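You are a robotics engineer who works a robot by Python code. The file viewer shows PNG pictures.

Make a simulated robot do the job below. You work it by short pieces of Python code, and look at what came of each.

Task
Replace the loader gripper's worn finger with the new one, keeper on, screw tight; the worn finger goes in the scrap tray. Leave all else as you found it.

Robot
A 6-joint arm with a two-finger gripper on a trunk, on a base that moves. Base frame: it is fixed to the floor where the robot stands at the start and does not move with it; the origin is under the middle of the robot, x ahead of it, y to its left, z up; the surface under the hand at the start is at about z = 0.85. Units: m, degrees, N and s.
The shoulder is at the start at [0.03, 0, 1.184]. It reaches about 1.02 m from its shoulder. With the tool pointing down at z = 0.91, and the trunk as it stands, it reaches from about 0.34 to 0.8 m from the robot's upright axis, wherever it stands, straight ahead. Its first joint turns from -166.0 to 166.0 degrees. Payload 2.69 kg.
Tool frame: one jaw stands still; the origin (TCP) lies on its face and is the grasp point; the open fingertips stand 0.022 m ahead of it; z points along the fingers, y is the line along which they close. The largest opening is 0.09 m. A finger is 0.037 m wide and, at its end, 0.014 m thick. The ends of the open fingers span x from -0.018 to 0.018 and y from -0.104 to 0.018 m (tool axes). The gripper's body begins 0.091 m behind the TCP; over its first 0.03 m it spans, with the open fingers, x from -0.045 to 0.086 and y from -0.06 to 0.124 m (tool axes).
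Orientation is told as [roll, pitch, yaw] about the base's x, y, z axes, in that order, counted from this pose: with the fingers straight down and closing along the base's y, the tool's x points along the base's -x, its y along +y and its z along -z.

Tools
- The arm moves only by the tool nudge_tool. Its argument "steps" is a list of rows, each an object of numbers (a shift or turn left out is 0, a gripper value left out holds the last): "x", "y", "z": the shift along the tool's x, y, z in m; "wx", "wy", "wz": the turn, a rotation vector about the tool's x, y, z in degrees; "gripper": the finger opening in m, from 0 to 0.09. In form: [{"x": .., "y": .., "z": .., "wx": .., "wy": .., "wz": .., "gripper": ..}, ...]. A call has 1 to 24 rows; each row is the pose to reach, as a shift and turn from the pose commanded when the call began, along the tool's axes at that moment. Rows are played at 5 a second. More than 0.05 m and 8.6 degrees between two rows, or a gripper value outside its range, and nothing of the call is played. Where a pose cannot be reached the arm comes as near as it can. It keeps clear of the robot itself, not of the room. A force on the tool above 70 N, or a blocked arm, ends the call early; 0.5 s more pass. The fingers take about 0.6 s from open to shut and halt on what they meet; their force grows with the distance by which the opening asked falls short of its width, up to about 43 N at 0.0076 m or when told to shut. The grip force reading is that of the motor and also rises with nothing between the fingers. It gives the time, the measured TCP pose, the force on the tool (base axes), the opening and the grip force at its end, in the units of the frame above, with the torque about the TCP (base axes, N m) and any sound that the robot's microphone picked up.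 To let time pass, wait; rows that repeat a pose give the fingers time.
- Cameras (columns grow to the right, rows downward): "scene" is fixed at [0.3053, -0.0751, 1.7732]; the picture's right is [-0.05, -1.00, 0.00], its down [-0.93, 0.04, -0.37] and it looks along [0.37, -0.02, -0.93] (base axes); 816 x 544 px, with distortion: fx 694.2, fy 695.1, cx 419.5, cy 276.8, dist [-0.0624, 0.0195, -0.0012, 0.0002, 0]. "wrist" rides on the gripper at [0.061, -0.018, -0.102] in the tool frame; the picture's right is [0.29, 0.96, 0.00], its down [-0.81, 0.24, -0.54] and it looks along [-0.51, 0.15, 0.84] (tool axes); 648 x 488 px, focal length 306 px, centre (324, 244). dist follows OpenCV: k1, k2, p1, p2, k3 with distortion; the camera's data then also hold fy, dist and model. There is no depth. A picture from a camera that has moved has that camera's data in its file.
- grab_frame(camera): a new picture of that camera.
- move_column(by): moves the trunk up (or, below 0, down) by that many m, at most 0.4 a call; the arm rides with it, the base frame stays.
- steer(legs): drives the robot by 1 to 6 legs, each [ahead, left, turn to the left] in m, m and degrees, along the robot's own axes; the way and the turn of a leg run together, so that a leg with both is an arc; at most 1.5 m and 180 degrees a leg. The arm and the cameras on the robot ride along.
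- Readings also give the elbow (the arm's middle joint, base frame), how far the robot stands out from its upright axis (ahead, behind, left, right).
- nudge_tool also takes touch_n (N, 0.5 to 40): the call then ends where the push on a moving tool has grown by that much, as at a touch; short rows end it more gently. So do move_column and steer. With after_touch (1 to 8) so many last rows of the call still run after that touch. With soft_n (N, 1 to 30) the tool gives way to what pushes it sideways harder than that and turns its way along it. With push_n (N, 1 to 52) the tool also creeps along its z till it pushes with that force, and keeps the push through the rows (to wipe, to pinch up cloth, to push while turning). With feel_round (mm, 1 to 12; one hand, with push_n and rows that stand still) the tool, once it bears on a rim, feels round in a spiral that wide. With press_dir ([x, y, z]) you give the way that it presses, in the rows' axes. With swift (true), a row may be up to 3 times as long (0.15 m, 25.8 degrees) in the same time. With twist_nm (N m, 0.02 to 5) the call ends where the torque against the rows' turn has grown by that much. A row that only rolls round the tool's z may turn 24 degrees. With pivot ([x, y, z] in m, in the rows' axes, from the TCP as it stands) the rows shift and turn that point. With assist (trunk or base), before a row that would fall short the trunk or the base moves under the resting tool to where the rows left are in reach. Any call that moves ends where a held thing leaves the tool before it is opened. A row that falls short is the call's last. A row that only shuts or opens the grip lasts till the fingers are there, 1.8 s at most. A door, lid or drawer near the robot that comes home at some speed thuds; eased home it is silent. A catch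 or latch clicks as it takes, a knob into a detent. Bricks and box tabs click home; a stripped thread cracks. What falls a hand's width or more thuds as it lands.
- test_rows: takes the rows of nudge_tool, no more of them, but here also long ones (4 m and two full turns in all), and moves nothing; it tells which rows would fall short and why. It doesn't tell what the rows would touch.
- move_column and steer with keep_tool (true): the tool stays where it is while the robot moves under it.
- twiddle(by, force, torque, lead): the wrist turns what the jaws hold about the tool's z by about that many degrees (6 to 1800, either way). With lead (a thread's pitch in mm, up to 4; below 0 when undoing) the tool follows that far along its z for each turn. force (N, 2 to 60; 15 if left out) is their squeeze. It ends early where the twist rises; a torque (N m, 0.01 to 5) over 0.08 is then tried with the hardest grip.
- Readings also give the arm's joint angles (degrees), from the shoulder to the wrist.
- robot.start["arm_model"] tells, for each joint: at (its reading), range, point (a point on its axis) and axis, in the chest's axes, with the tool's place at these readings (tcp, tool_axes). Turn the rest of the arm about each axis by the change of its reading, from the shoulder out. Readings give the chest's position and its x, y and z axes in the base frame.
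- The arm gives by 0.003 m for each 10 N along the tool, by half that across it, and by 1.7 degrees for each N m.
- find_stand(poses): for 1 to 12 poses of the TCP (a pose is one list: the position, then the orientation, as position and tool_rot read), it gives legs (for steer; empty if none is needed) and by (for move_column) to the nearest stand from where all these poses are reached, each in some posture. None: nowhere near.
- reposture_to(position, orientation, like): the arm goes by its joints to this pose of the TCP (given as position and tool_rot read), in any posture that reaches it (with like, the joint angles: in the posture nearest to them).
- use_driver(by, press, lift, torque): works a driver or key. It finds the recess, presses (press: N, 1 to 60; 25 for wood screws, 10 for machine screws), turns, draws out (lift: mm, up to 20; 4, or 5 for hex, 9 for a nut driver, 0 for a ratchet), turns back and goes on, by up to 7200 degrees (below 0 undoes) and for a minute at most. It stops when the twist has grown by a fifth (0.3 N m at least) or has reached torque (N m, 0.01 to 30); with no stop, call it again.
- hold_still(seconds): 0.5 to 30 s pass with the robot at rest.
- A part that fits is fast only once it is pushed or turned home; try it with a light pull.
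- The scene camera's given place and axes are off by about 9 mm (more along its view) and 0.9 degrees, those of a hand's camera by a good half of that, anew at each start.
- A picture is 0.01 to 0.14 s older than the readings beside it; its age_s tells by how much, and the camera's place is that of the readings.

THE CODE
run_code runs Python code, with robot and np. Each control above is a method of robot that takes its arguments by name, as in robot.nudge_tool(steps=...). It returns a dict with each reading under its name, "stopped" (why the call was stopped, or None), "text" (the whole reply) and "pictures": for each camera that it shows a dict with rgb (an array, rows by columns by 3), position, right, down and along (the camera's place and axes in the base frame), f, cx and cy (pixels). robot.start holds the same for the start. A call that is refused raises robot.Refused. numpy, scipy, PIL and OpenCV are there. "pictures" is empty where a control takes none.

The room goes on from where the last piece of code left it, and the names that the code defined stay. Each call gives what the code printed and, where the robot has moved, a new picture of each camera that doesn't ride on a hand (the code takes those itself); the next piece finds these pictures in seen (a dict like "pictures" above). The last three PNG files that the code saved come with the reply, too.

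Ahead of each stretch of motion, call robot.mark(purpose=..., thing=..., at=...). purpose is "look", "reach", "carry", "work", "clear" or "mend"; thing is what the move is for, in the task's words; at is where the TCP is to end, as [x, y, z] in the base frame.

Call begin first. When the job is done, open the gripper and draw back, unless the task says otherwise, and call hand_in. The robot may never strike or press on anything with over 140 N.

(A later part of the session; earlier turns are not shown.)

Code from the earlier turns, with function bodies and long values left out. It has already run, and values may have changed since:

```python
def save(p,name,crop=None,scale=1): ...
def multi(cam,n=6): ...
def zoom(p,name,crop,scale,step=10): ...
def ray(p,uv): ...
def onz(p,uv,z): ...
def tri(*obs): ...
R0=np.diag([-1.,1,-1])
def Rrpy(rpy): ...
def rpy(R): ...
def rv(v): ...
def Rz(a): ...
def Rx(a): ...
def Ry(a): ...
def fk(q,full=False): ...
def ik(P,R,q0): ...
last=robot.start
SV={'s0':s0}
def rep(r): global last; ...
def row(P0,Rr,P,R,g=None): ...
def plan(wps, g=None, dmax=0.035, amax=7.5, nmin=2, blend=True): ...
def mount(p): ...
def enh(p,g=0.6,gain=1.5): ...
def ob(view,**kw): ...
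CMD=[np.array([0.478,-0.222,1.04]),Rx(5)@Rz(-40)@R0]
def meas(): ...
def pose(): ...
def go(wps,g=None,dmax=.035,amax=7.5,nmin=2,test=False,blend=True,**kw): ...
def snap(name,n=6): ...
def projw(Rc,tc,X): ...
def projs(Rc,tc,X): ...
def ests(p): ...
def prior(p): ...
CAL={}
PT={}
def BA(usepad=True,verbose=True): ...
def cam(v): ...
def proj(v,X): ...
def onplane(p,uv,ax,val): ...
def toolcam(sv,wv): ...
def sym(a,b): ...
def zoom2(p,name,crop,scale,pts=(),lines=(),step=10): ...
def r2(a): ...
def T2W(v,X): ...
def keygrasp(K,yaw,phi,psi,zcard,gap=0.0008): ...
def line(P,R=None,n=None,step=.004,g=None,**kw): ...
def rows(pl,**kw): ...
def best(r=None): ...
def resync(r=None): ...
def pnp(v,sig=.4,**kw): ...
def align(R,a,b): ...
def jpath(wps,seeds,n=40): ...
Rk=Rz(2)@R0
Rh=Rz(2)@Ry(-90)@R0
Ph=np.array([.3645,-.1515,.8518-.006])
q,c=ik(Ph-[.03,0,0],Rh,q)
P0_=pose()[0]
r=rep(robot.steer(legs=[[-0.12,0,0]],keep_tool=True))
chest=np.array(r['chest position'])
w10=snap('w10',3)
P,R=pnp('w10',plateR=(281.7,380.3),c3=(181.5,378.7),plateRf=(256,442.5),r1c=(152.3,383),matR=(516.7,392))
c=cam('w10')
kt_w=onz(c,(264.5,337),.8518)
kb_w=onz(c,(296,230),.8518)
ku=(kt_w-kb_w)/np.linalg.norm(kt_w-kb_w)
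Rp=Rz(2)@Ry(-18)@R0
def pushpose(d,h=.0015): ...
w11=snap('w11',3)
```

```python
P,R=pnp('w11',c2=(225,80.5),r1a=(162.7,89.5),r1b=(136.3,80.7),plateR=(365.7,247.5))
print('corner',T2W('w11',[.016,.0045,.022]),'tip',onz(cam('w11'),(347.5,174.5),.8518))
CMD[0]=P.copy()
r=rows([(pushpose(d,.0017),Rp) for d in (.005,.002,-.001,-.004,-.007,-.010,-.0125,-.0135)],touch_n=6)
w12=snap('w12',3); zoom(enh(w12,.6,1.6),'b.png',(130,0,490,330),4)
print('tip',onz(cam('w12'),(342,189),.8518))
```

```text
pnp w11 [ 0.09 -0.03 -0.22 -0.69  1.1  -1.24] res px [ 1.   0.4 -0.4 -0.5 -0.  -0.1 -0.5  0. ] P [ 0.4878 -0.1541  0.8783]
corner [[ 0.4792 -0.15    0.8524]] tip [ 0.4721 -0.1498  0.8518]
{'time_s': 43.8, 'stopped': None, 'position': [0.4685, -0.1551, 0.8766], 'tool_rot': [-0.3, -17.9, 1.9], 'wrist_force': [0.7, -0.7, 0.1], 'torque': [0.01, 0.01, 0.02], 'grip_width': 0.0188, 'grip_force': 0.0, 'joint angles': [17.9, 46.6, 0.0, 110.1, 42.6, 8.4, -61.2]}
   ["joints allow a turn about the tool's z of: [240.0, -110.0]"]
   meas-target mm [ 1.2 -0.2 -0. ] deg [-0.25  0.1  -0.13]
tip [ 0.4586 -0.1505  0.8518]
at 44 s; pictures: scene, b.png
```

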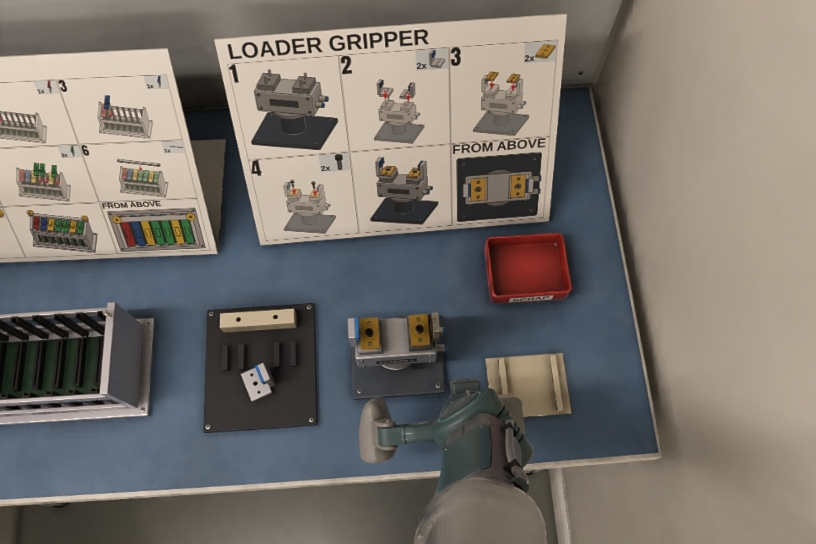

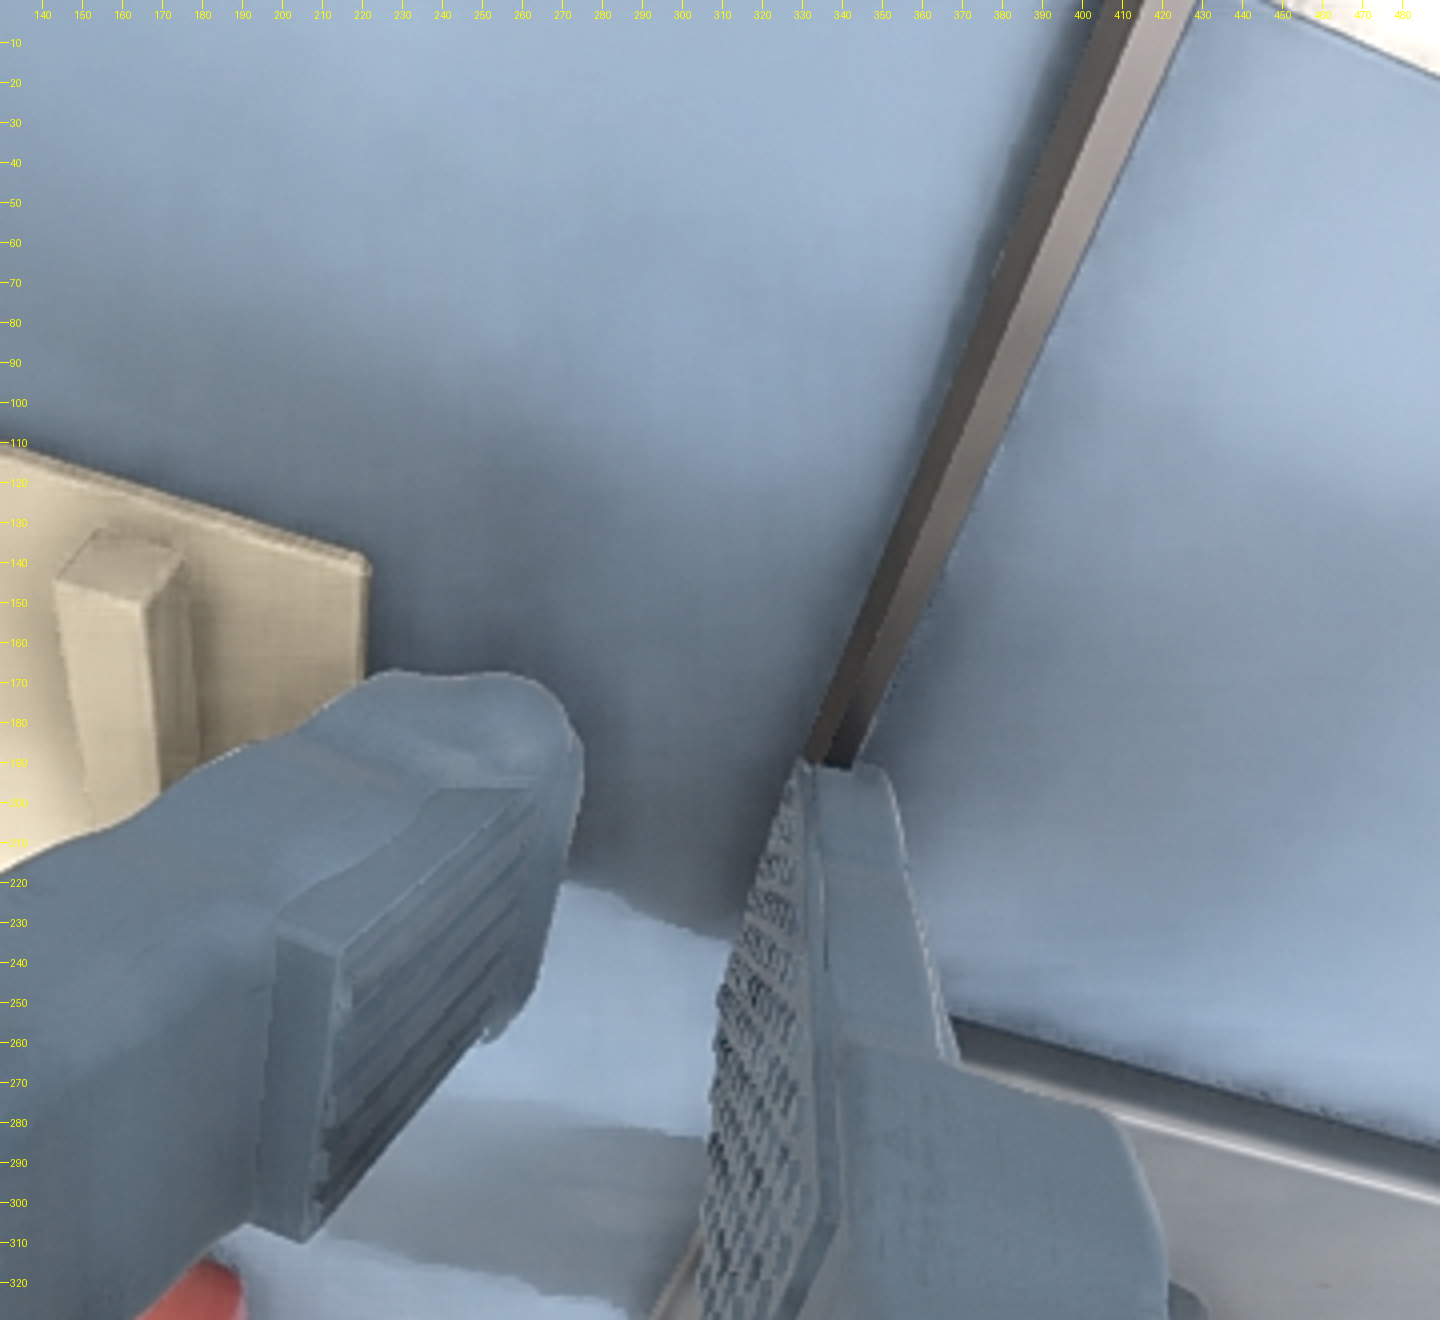

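```python
P,R=pnp('w12',c2=(220.3,141.3),r1a=(165,150.7),r1b=(143,145.3))
c=cam('w12'); a=onz(c,(337,189.5),.8518); b=onz(c,(412.5,5),.8518); print(a,b,np.degrees(np.arctan2(*(a-b)[[1,0]])))
print(P-CMD[0])
Rh=Rz(2)@Ry(-90)@R0
Ph=np.array([.3645,-.1515,.8518-.006])
HP=np.array([[.018,0,.023],[-.018,0,.023],[.018,-.03,.022],[.086,-.018,-.095],[.045,.1,-.12]])
sv=pose(); CMD[:]=[pushpose(-.014,.025),Rp]
pathB=jpath([(np.array([.40,-.152,.93]),Rz(-4)@Ry(-45)@R0),(Ph+[-.04,.003,.004],Rh)],[[20,50,0,130,-20,-30,0],[36,75,0,125,-40,-100,-15]],20)
CMD[:]=sv
for P_,R_ in pathB: print(P_,(P_+HP@R_.T)[:,[0,2]].round(3).tolist())
go([(pushpose(-.014,.025),Rp)]+pathB,test=True)
```

```text
pnp w12 [ 0.04  0.01 -0.07 -1.55  0.75 -0.75] res px [ 0.2  0.   0.1  0.5 -0.2 -0.7] P [ 0.4664 -0.1542  0.8761]
[ 0.4575 -0.1517  0.8518] [ 0.3957 -0.154   0.8518] 2.2062608778420802
[-0.0004  0.0005 -0.0008]
[[  18.   44.    0.  111.   36.   10.  -55.]
 [  24.   40.    0.  137.  -21.  -42.    2.]
 [  42.   84.    0.  129.  -49. -113.  -24.]]
[ 0.4409 -0.1642  0.8958] [[0.431, 0.869], [0.465, 0.879], [0.429, 0.871], [0.33, 0.961], [0.365, 0.992]]
[ 0.4191 -0.1713  0.8928] [[0.409, 0.865], [0.443, 0.877], [0.406, 0.869], [0.307, 0.957], [0.347, 0.983]]
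[ 0.4015 -0.1752  0.8911] [[0.392, 0.863], [0.426, 0.876], [0.388, 0.868], [0.287, 0.952], [0.332, 0.977]]
[ 0.3884 -0.1758  0.8908] [[0.38, 0.863], [0.413, 0.877], [0.376, 0.867], [0.272, 0.947], [0.318, 0.972]]
[ 0.3799 -0.1735  0.8923] [[0.373, 0.864], [0.406, 0.88], [0.368, 0.868], [0.26, 0.941], [0.306, 0.97]]
[ 0.3762 -0.1688  0.8958] [[0.372, 0.867], [0.403, 0.885], [0.366, 0.87], [0.254, 0.937], [0.297, 0.971]]
[ 0.3776 -0.1628  0.9021] [[0.375, 0.873], [0.405, 0.893], [0.37, 0.875], [0.252, 0.934], [0.291, 0.973]]
[ 0.3842 -0.157   0.9119] [[0.384, 0.883], [0.412, 0.905], [0.38, 0.884], [0.257, 0.934], [0.288, 0.977]]
[ 0.3963 -0.1527  0.9259] [[0.399, 0.897], [0.425, 0.922], [0.396, 0.898], [0.267, 0.935], [0.29, 0.982]]
[ 0.4103 -0.1497  0.9413] [[0.416, 0.913], [0.439, 0.94], [0.414, 0.913], [0.282, 0.938], [0.293, 0.985]]
[ 0.4187 -0.1454  0.9499] [[0.427, 0.922], [0.448, 0.951], [0.427, 0.922], [0.292, 0.935], [0.293, 0.984]]
[ 0.4221 -0.1404  0.9521] [[0.432, 0.925], [0.451, 0.956], [0.433, 0.925], [0.298, 0.927], [0.29, 0.978]]
[ 0.4211 -0.1355  0.9488] [[0.433, 0.922], [0.45, 0.954], [0.435, 0.922], [0.3, 0.915], [0.285, 0.967]]
[ 0.4163 -0.1314  0.9412] [[0.43, 0.916], [0.444, 0.949], [0.433, 0.914], [0.298, 0.899], [0.276, 0.953]]
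[ 0.4081 -0.1287  0.9304] [[0.423, 0.906], [0.436, 0.94], [0.427, 0.904], [0.294, 0.88], [0.266, 0.935]]
[ 0.3971 -0.1279  0.9171] [[0.414, 0.894], [0.424, 0.928], [0.418, 0.891], [0.286, 0.858], [0.254, 0.915]]
[ 0.3832 -0.1294  0.9021] [[0.402, 0.88], [0.409, 0.915], [0.405, 0.877], [0.276, 0.836], [0.242, 0.891]]
[ 0.3666 -0.1334  0.8858] [[0.387, 0.865], [0.392, 0.901], [0.39, 0.863], [0.264, 0.812], [0.228, 0.865]]
[ 0.3471 -0.1399  0.8683] [[0.369, 0.849], [0.371, 0.885], [0.371, 0.847], [0.249, 0.788], [0.215, 0.836]]
[ 0.3245 -0.1485  0.8498] [[0.347, 0.832], [0.347, 0.868], [0.348, 0.832], [0.23, 0.764], [0.201, 0.805]]
15 would fall short: row 3, 4, 5, 6, 7, 8, 9, 10, 11, 12, 13, 14, 15 (row 3: the arm can't take that pose from this posture; short by 0.011 m and 2.0 degrees; another posture of the arm reaches the last pose; with assist the robot looks for a place from which the rows are in reach)
at 44 s; pictures: scene
```

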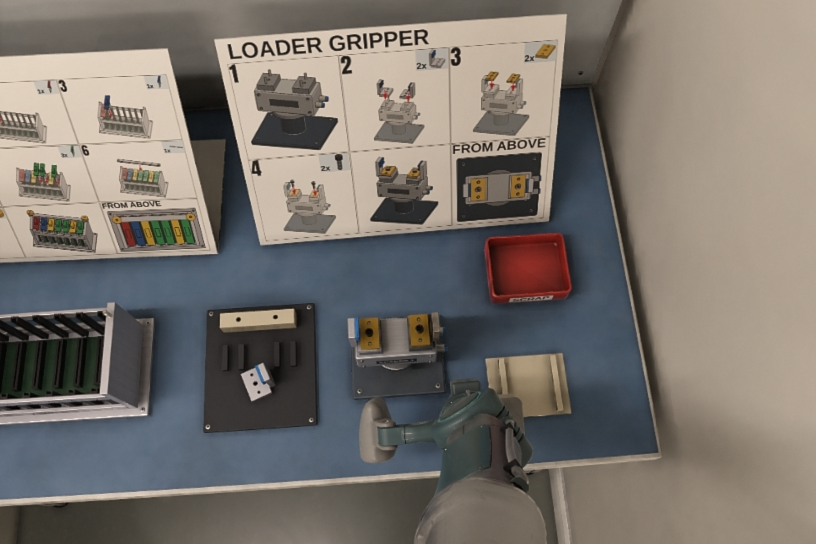

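```python
ch0=chest.copy()
for dz in (.1,.15):
    chest=ch0+[0,0,dz]
    print(dz,ik(Ph,Rh,[36,75,0,125,-40,-100,-15])[0].round())
Pr=Ph+[-.045,.003,.02]
qe=ik(Pr,Rh,[36,75,0,125,-40,-100,-15])[0]; qs=np.array(last['joint angles']); print(qe.round())
for t in np.linspace(0,1,11):
    P_,R_=fk(qs+(qe-qs)*t); print(P_,(P_+HP@R_.T)[:,[0,2]].round(3).tolist())
chest=ch0
```

```text
0.1 [  37.   97.    0.  110.  -42. -110.  -17.]
0.15 [  37.  103.    0.  101.  -41. -109.  -16.]
[  43.  102.    0.  108.  -49. -111.  -22.]
[ 0.4663 -0.1542  1.0301] [[0.456, 1.003], [0.491, 1.014], [0.457, 1.004], [0.356, 1.094], [0.383, 1.13]]
[ 0.4542 -0.21    0.9859] [[0.445, 0.959], [0.479, 0.97], [0.445, 0.965], [0.343, 1.051], [0.37, 1.066]]
[ 0.4452 -0.2531  0.9495] [[0.437, 0.923], [0.47, 0.935], [0.438, 0.933], [0.331, 1.01], [0.355, 1.01]]
[ 0.4391 -0.2813  0.9185] [[0.433, 0.892], [0.465, 0.907], [0.434, 0.906], [0.321, 0.971], [0.34, 0.959]]
[ 0.4345 -0.2935  0.8915] [[0.432, 0.866], [0.462, 0.883], [0.433, 0.881], [0.312, 0.932], [0.325, 0.914]]
[ 0.4289 -0.2902  0.8688] [[0.431, 0.843], [0.458, 0.863], [0.432, 0.859], [0.303, 0.894], [0.31, 0.875]]
[ 0.4199 -0.2731  0.8515] [[0.426, 0.826], [0.449, 0.85], [0.427, 0.841], [0.293, 0.858], [0.294, 0.844]]
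[ 0.4054 -0.2458  0.8415] [[0.416, 0.817], [0.434, 0.845], [0.417, 0.83], [0.281, 0.827], [0.275, 0.821]]
[ 0.3842 -0.2125  0.8404] [[0.4, 0.817], [0.412, 0.849], [0.4, 0.827], [0.266, 0.802], [0.253, 0.809]]
[ 0.3555 -0.1784  0.8489] [[0.375, 0.827], [0.381, 0.862], [0.375, 0.833], [0.247, 0.786], [0.227, 0.809]]
[ 0.3195 -0.1485  0.8658] [[0.342, 0.848], [0.342, 0.884], [0.343, 0.848], [0.225, 0.78], [0.196, 0.821]]
at 44 s; pictures: none, as the robot has not moved
```

```python
rows([(pushpose(-.015,.0017),Rp),(pushpose(-.015,.0017),Rp),(pushpose(-.011,.006),Rp)])
r=rep(robot.move_column(by=0.1)); chest=np.array(r['chest position']); CA=np.array(r['chest axes']).T
Pw=np.array([.39,-.15,.975]); Rw=Rz(2)@Ry(-55)@R0
qe=ik(Pw,Rw,[30,60,0,125,-30,-60,0])[0]; qs=np.array(last['joint angles']); print(qe.round())
zmin=min((fk(qs+(qe-qs)*t)[0]+HP@fk(qs+(qe-qs)*t)[1].T)[:,2].min() for t in np.linspace(0,1,21)); print(zmin,[fk(qs+(qe-qs)*t)[0].round(3).tolist() for t in (.25,.5,.75)])
assert zmin>.885
robot.mark(purpose='mend',thing='hex key',at=Ph.tolist())
r=rep(robot.reposture_to(position=Pw.tolist(),orientation=rpy(Rw).tolist(),like=qe.tolist()))
resync()
go([(Ph+[-.03,.002,.05],Rz(2)@Ry(-78)@R0),(Ph+[-.033,.001,0],Rh)],test=True)
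```

```text
{'time_s': 44.8, 'stopped': None, 'position': [0.4694, -0.1557, 0.8804], 'tool_rot': [-0.3, -17.9, 1.9], 'wrist_force': [0.7, -0.1, 0.3], 'torque': [0.0, 0.0, 0.02], 'grip_width': 0.0188, 'grip_force': 0.0, 'joint angles': [17.8, 46.2, 0.0, 109.9, 40.1, 8.8, -58.6]}
   ["joints allow a turn about the tool's z of: [230.0, -110.0]"]
   meas-target mm [ 0.5 -0.5 -1.2] deg [-0.26  0.17 -0.1 ]
{'time_s': 47.0, 'stopped': None, 'position': [0.4694, -0.1545, 0.9796], 'tool_rot': [-0.3, -17.9, 1.9], 'wrist_force': [0.1, 0.8, 0.1], 'torque': [0.03, 0.0, -0.02], 'grip_width': 0.0188, 'grip_force': 0.1, 'joint angles': [17.8, 46.2, 0.0, 110.0, 40.0, 8.8, -58.6]}
[ 29.  54.   0. 136. -28. -64.  -6.]
0.9196006130523345 [[0.432, -0.212, 0.955], [0.415, -0.231, 0.947], [0.406, -0.207, 0.953]]
{'time_s': 50.0, 'stopped': None, 'position': [0.39, -0.149, 0.9748], 'tool_rot': [0.3, -54.7, 1.7], 'wrist_force': [0.7, -0.2, -0.1], 'torque': [-0.01, 0.0, 0.01], 'grip_width': 0.0188, 'grip_force': 0.0, 'joint angles': [28.7, 54.0, 0.0, 136.2, -27.7, -63.9, -5.7]}
7 every row is in reach
at 50 s; pictures: scene
```

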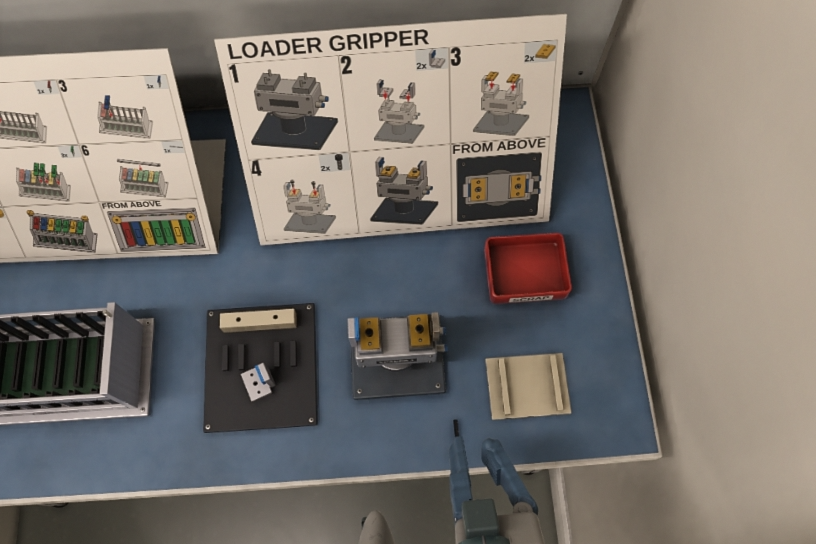

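```python
s13=multi('scene',4); SV['s13']=s13; w13=snap('w13',2); CAL['T']['w13']=prior(w13)
go([(Ph+[-.036,.002,.055],Rz(2)@Ry(-78)@R0),(Ph+[-.036,.001,0],Rh)],dmax=.025,amax=6)
w14=snap('w14',4); s14=multi('scene',4); SV['s14']=s14
save(enh(w14,.7,1.4),'a.png',scale=2); zoom(enh(s14,.7,1.5),'b.png',(430,405,540,544),8); zoom(enh(s13,.7,1.5),'c.png',(430,405,540,520),9)
```

```text
{'time_s': 55.8, 'stopped': None, 'position': [0.3284, -0.151, 0.8454], 'tool_rot': [168.9, -89.6, -166.8], 'wrist_force': [-0.1, 0.8, -0.5], 'torque': [0.0, -0.02, 0.0], 'grip_width': 0.0188, 'grip_force': 0.1, 'joint angles': [41.4, 98.0, 0.0, 112.6, -48.0, -112.2, -22.3]}
   ["joints allow a turn about the tool's z of: [80.0, -150.0]"]
   meas-cmd mm [-0.1 -0.5 -0.4] deg [ 0.09 -0.39  0.1 ]
at 57 s; pictures: scene, a.png, b.png, c.png
```

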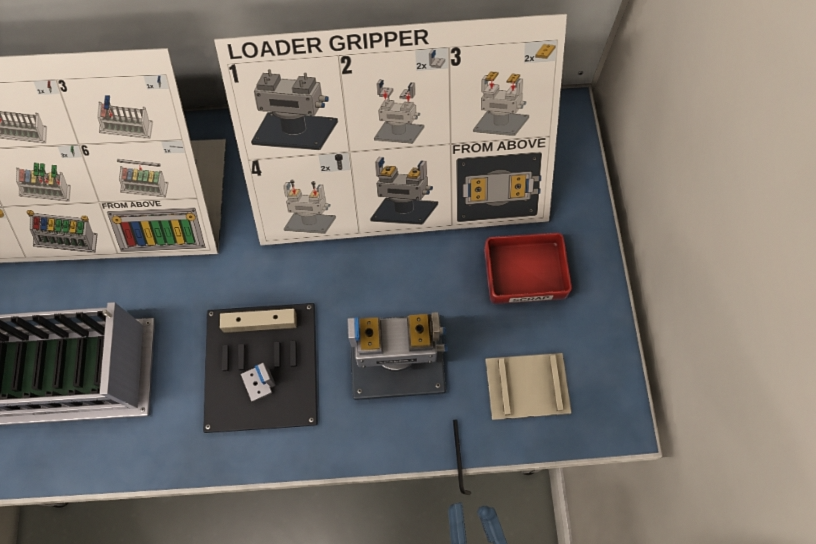

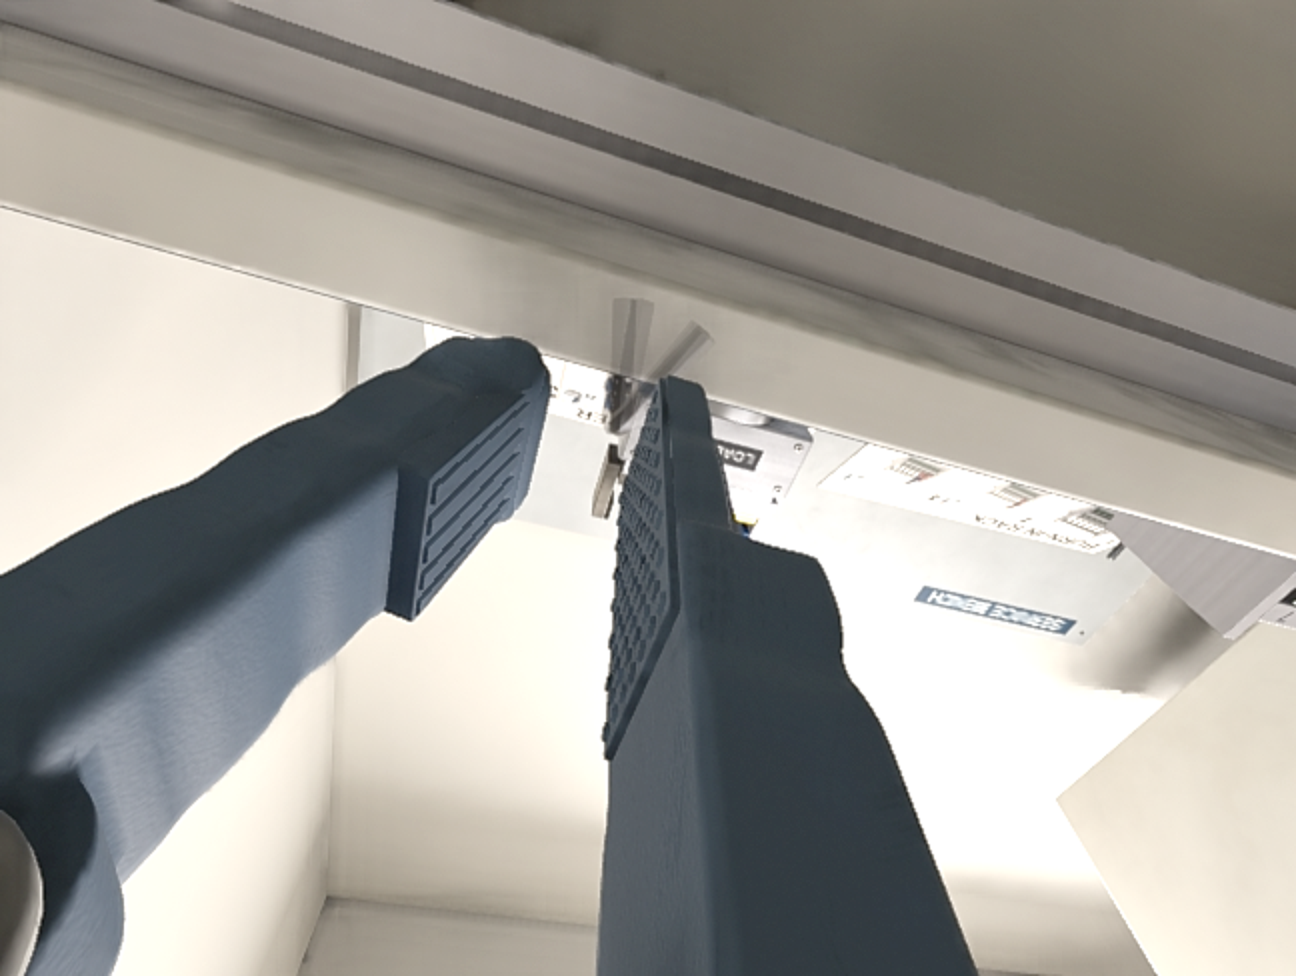

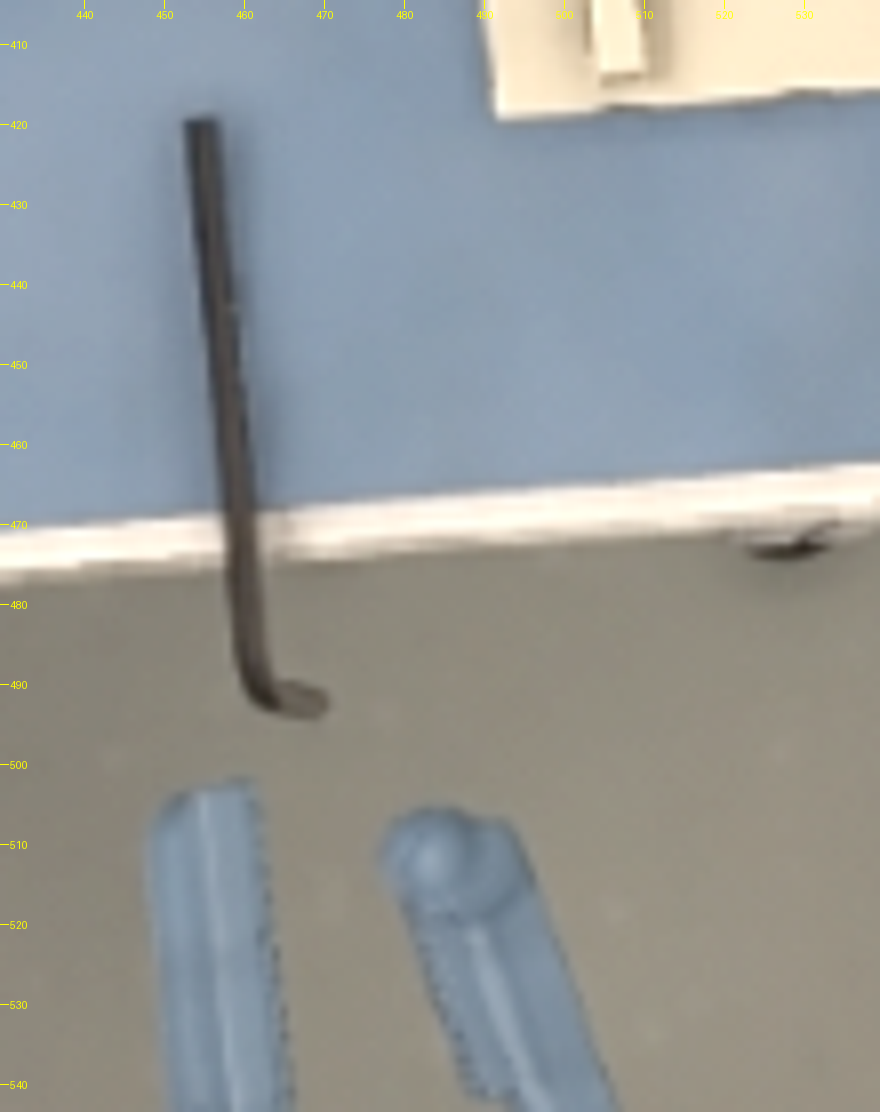

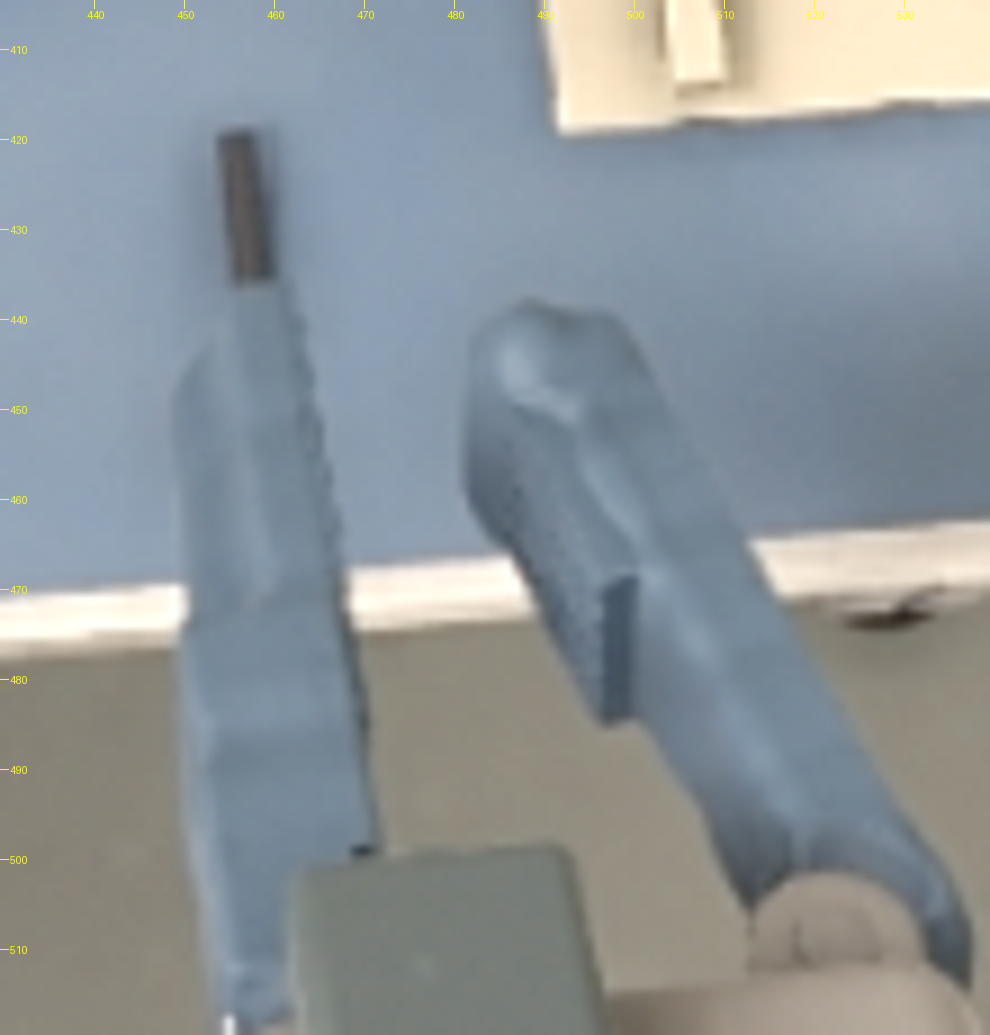

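```python
CAL['T']['w14']=prior(w14); c=cam('s'); t14=toolcam('s14','w14')
print('key',onz(c,(454.7,419.3),.8518),onz(c,(455.7,419.3),.8518),onz(c,(460.3,482),.8518),onz(c,(462,493.3),.845))
print('fixed',[onplane(t14,uv,0,-.014).round(4).tolist() for uv in [(461.7,502),(465.8,541),(448,512)]])
print('moving',[onplane(t14,uv,0,x).round(4).tolist() for uv,x in [((477,511.5),.012),((483.5,505.2),-.012),((492.5,507),-.012),((496,513),-.012),((488.3,541),.013)]])
print(CAL['T']['w14'][0],CMD[0])
print('bend by wrist',onplane(cam('w14'),(308,211),0,.366))
```

```text
key [ 0.4557 -0.1493  0.8518] [ 0.4556 -0.1506  0.8518] [ 0.3753 -0.1504  0.8518] [ 0.3616 -0.1519  0.845 ]
fixed [[-0.014, 0.0005, 0.0212], [-0.014, 0.0007, -0.0256], [-0.014, 0.019, 0.0108]]
moving [[0.012, -0.0195, 0.0086], [-0.012, -0.0265, 0.0148], [-0.012, -0.0376, 0.0115], [-0.012, -0.041, 0.0038], [0.013, -0.0296, -0.0287]]
[ 0.3292 -0.1511  0.8449] [ 0.3285 -0.1505  0.8458]
bend by wrist [ 0.366  -0.154   0.8497]
at 57 s; pictures: none, as the robot has not moved
```

```python
CMD[:]=[np.array([.329,-.1509,.8452]),CAL['T']['w14'][1].copy()]
Rh=Rz(.6)@Ry(-90)@R0; zh=.8468
r=rows([(np.array([x,y,zh]),Rh) for x,y in [(.332,-.1445),(.337,-.1432),(.342,-.1432),(.347,-.1435),(.352,-.1445),(.357,-.146),(.361,-.147),(.363,-.1473),(.3642,-.1473),(.3654,-.1473),(.3666,-.1473),(.3678,-.1473)]],touch_n=3.5)
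w15=snap('w15',3); s15=multi('scene',3); SV['s15']=s15
zoom(enh(w15,.7,1.2),'a.png',(240,100,400,290),6); zoom(enh(s15,.7,1.5),'b.png',(430,405,540,544),8)
```

```text
{'time_s': 59.8, 'stopped': "stopped in row 12: the force on the tool changed by as much as was asked; the commanded pose now lies on the row's line, as far along as the tool got", 'position': [0.3646, -0.1481, 0.8481], 'tool_rot': [-108.2, -89.9, 109.0], 'wrist_force': [0.6, 0.1, 0.1], 'torque': [0.01, 0.04, 0.04], 'grip_width': 0.0188, 'grip_force': 0.0, 'joint angles': [34.9, 96.3, 0.0, 111.0, -39.0, -112.1, -17.0]}
   ["joints allow a turn about the tool's z of: [80.0, -150.0]", "stopped in row 12: the force on the tool changed by as much as was asked; the commanded pose now lies on the row's line, as far along as the tool got"]
   meas-target mm [-2.5 -0.8  0.8] deg [-0.1   0.07  0.24]
at 61 s; pictures: scene, a.png, b.png
```

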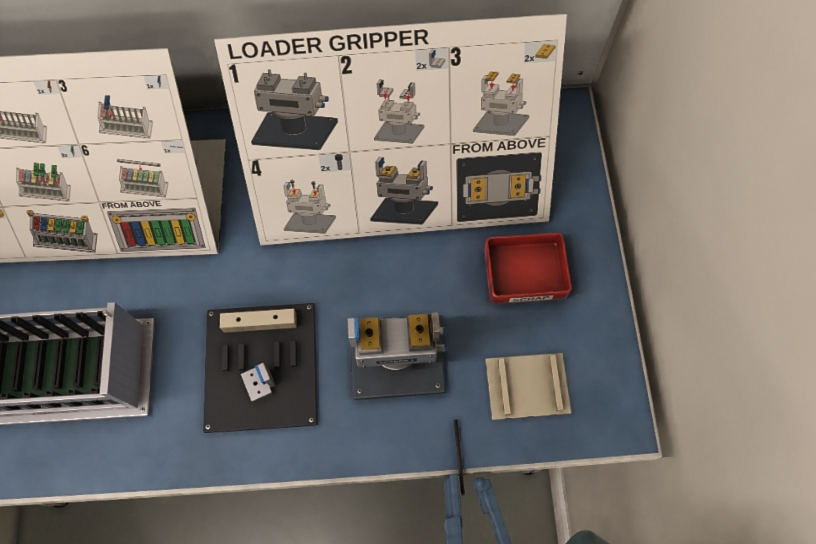

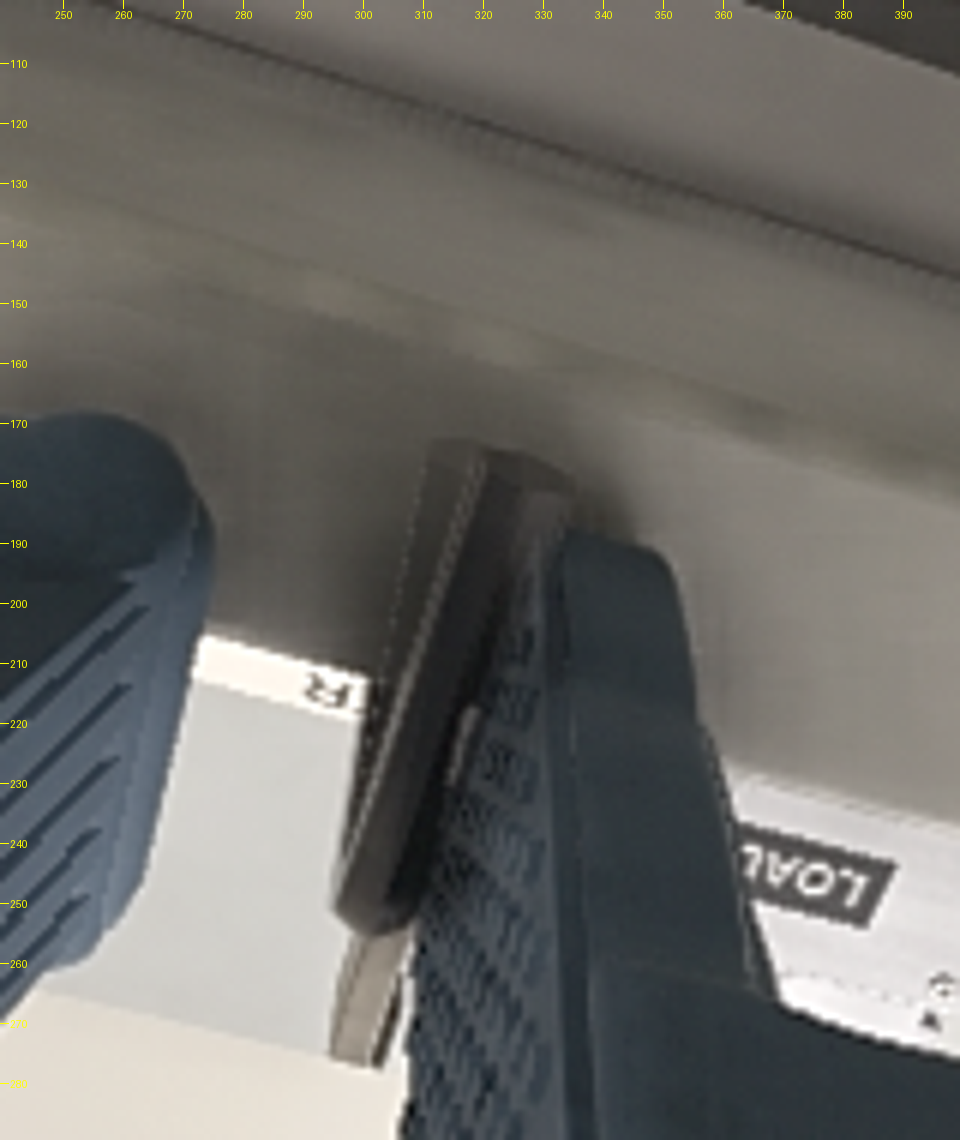

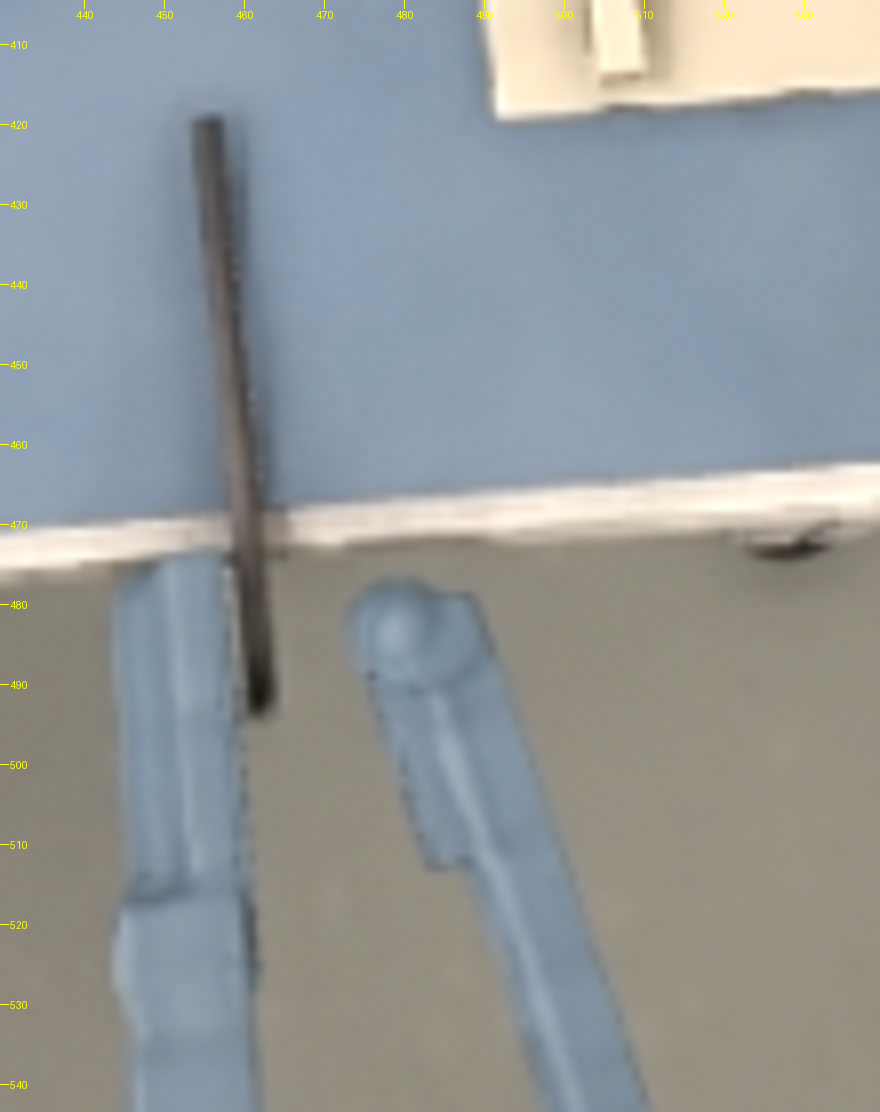

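```python
P,R=pose(); Q=P+[-.0002,-.0004,0]
rows([(Q,R,.009),(Q,R,.009),(Q,R,0.),(Q,R,0.)])
w16=snap('w16',2)
rep(robot.hold_still(seconds=3))
w17=snap('w17',2); s17=multi('scene',3); SV['s17']=s17
zoom(enh(w16,.7,1.5),'a.png',(270,150,370,290),7); zoom(enh(w17,.7,1.5),'b.png',(270,150,370,290),7); zoom(enh(s17,.7,1.5),'c.png',(430,405,540,544),8)
```

```text
{'time_s': 62.6, 'stopped': None, 'position': [0.3644, -0.1485, 0.8482], 'tool_rot': [-75.2, -89.4, 75.9], 'wrist_force': [0.0, -0.5, -0.1], 'torque': [-0.01, -0.01, 0.0], 'grip_width': 0.0051, 'grip_force': 41.4, 'joint angles': [35.0, 96.2, 0.0, 111.1, -39.1, -111.9, -17.3]}
   ['mean force: [-0.17, -0.15, 0.17]', "joints allow a turn about the tool's z of: [80.0, -150.0]"]
   meas-target mm [ 0.1 -0.   0.5] deg [-0.42  0.03 -0.12]
{'time_s': 65.6, 'stopped': None, 'position': [0.3644, -0.1485, 0.8482], 'tool_rot': [-75.2, -89.5, 75.8], 'wrist_force': [-0.1, 1.4, 0.6], 'torque': [-0.01, 0.01, 0.03], 'grip_width': 0.0051, 'grip_force': 41.0, 'joint angles': [35.0, 96.2, 0.0, 111.1, -39.1, -111.9, -17.4]}
   ['mean force: [0.03, -0.18, -0.06]']
at 66 s; pictures: scene, a.png, b.png, c.png
```

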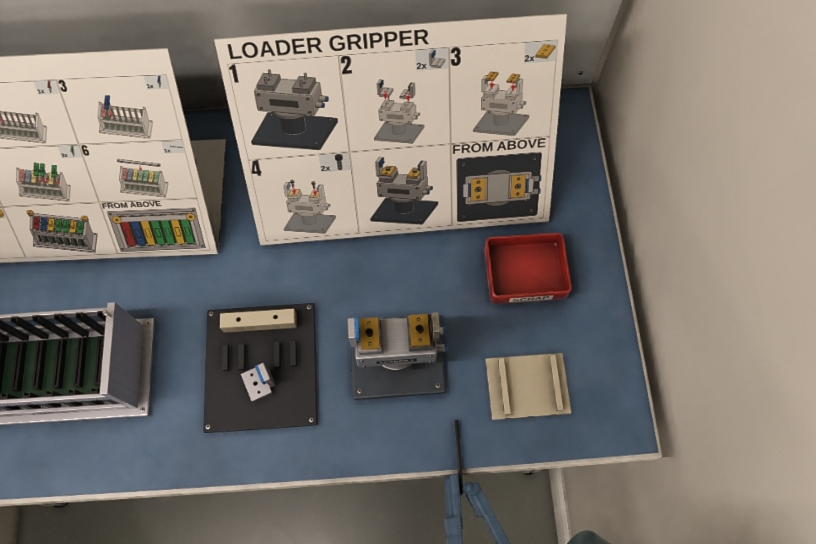

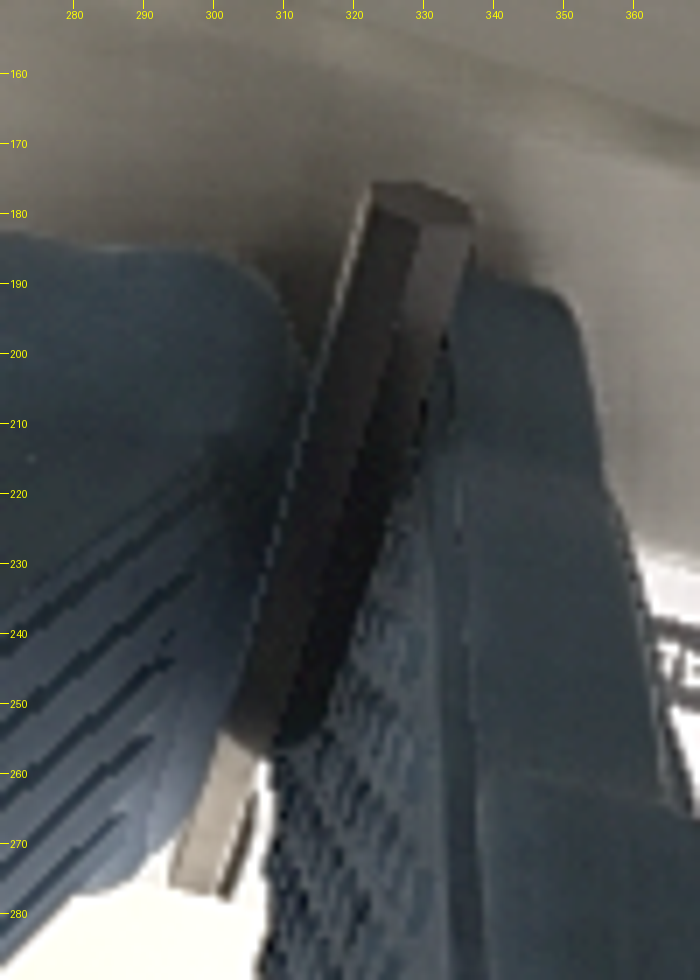

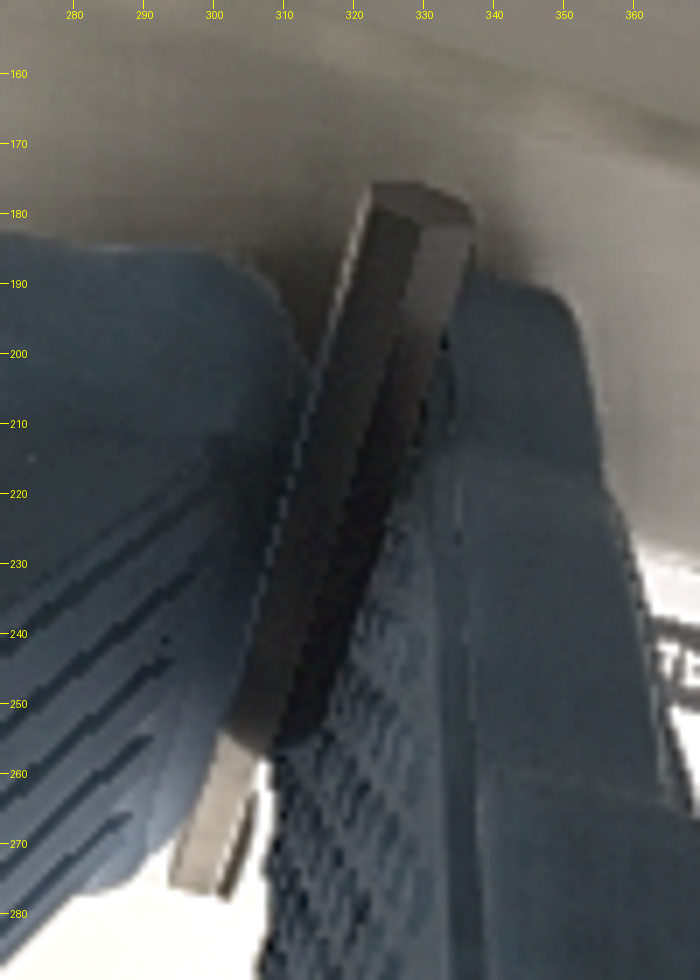

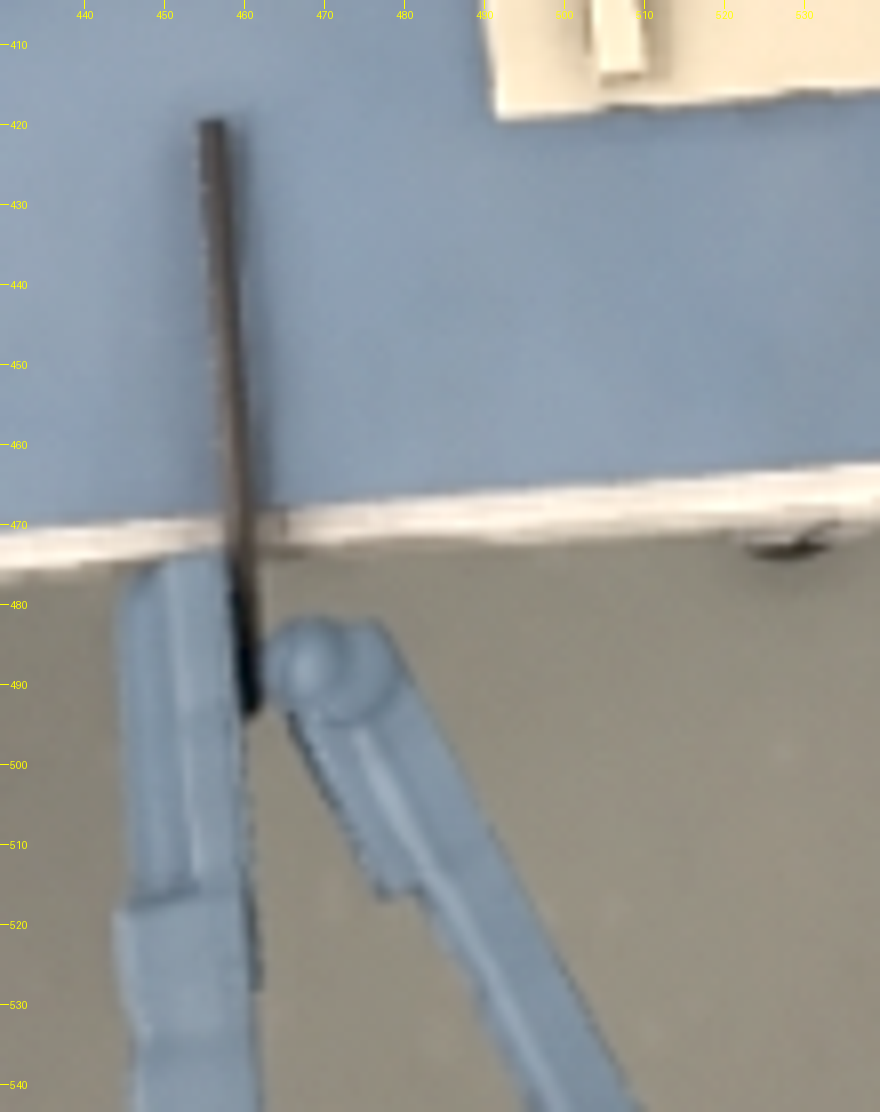

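```python
KT=np.array([-.004,-.003,.0912])
Rs_=Rz(-10)@R0
S=PT['scrR'].copy()
robot.mark(purpose='carry',thing='hex key',at=(S+[0,0,.005]-Rs_@KT).tolist())
P,R=pose()
Pw=np.array([.40,-.145,1.0]); Rw=Rz(-12)@Ry(-55)@R0
go([(P+[-.002,0,.05],R),(Pw,Rw)],dmax=.025,amax=6)
Pe=np.array([.515,-.112,1.105])
qe=ik(Pe,Rs_,[10,30,0,110,0,40,0])[0]; qs=np.array(last['joint angles']); print(qe.round())
for t in np.linspace(0,1,9):
    P_,R_=fk(qs+(qe-qs)*t); print(P_,P_+R_@KT)
w18=snap('w18',3); s18=multi('scene',3); SV['s18']=s18
zoom(enh(w18,.7,1.5),'a.png',(270,150,370,290),7); zoom(enh(s18,.7,1.5),'c.png',(430,375,540,514),8)
```

```text
{'time_s': 68.1, 'stopped': None, 'position': [0.3982, -0.1431, 0.9993], 'tool_rot': [0.2, -55.3, -12.5], 'wrist_force': [0.7, 0.2, -0.1], 'torque': [-0.02, 0.01, -0.02], 'grip_width': 0.0051, 'grip_force': 41.4, 'joint angles': [18.9, 50.1, 0.0, 139.7, -6.1, -65.1, -1.1]}
   ["joints allow a turn about the tool's z of: [170.0, -170.0]"]
   meas-cmd mm [-1.8  1.9 -0.7] deg [ 0.05 -0.32 -0.34]
[10. 42.  0. 88.  0. 50. -0.]
[ 0.3977 -0.1431  1.0014] [ 0.4726 -0.1624  0.9528]
[ 0.4247 -0.1481  0.9842] [ 0.4932 -0.1661  0.9266]
[ 0.449  -0.1513  0.9757] [ 0.5102 -0.168   0.91  ]
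[ 0.4702 -0.1521  0.976 ] [ 0.5231 -0.1674  0.9032]
[ 0.4879 -0.15    0.9851] [ 0.5318 -0.1637  0.9062]
[ 0.5016 -0.1449  1.0028] [ 0.5359 -0.1565  0.919 ]
[ 0.5109 -0.1367  1.029 ] [ 0.5352 -0.1459  0.9414]
[ 0.5155 -0.1255  1.0632] [ 0.5295 -0.1321  0.9732]
[ 0.515 -0.112  1.105] [ 0.5184 -0.1156  1.0138]
at 68 s; pictures: scene, a.png, c.png
```

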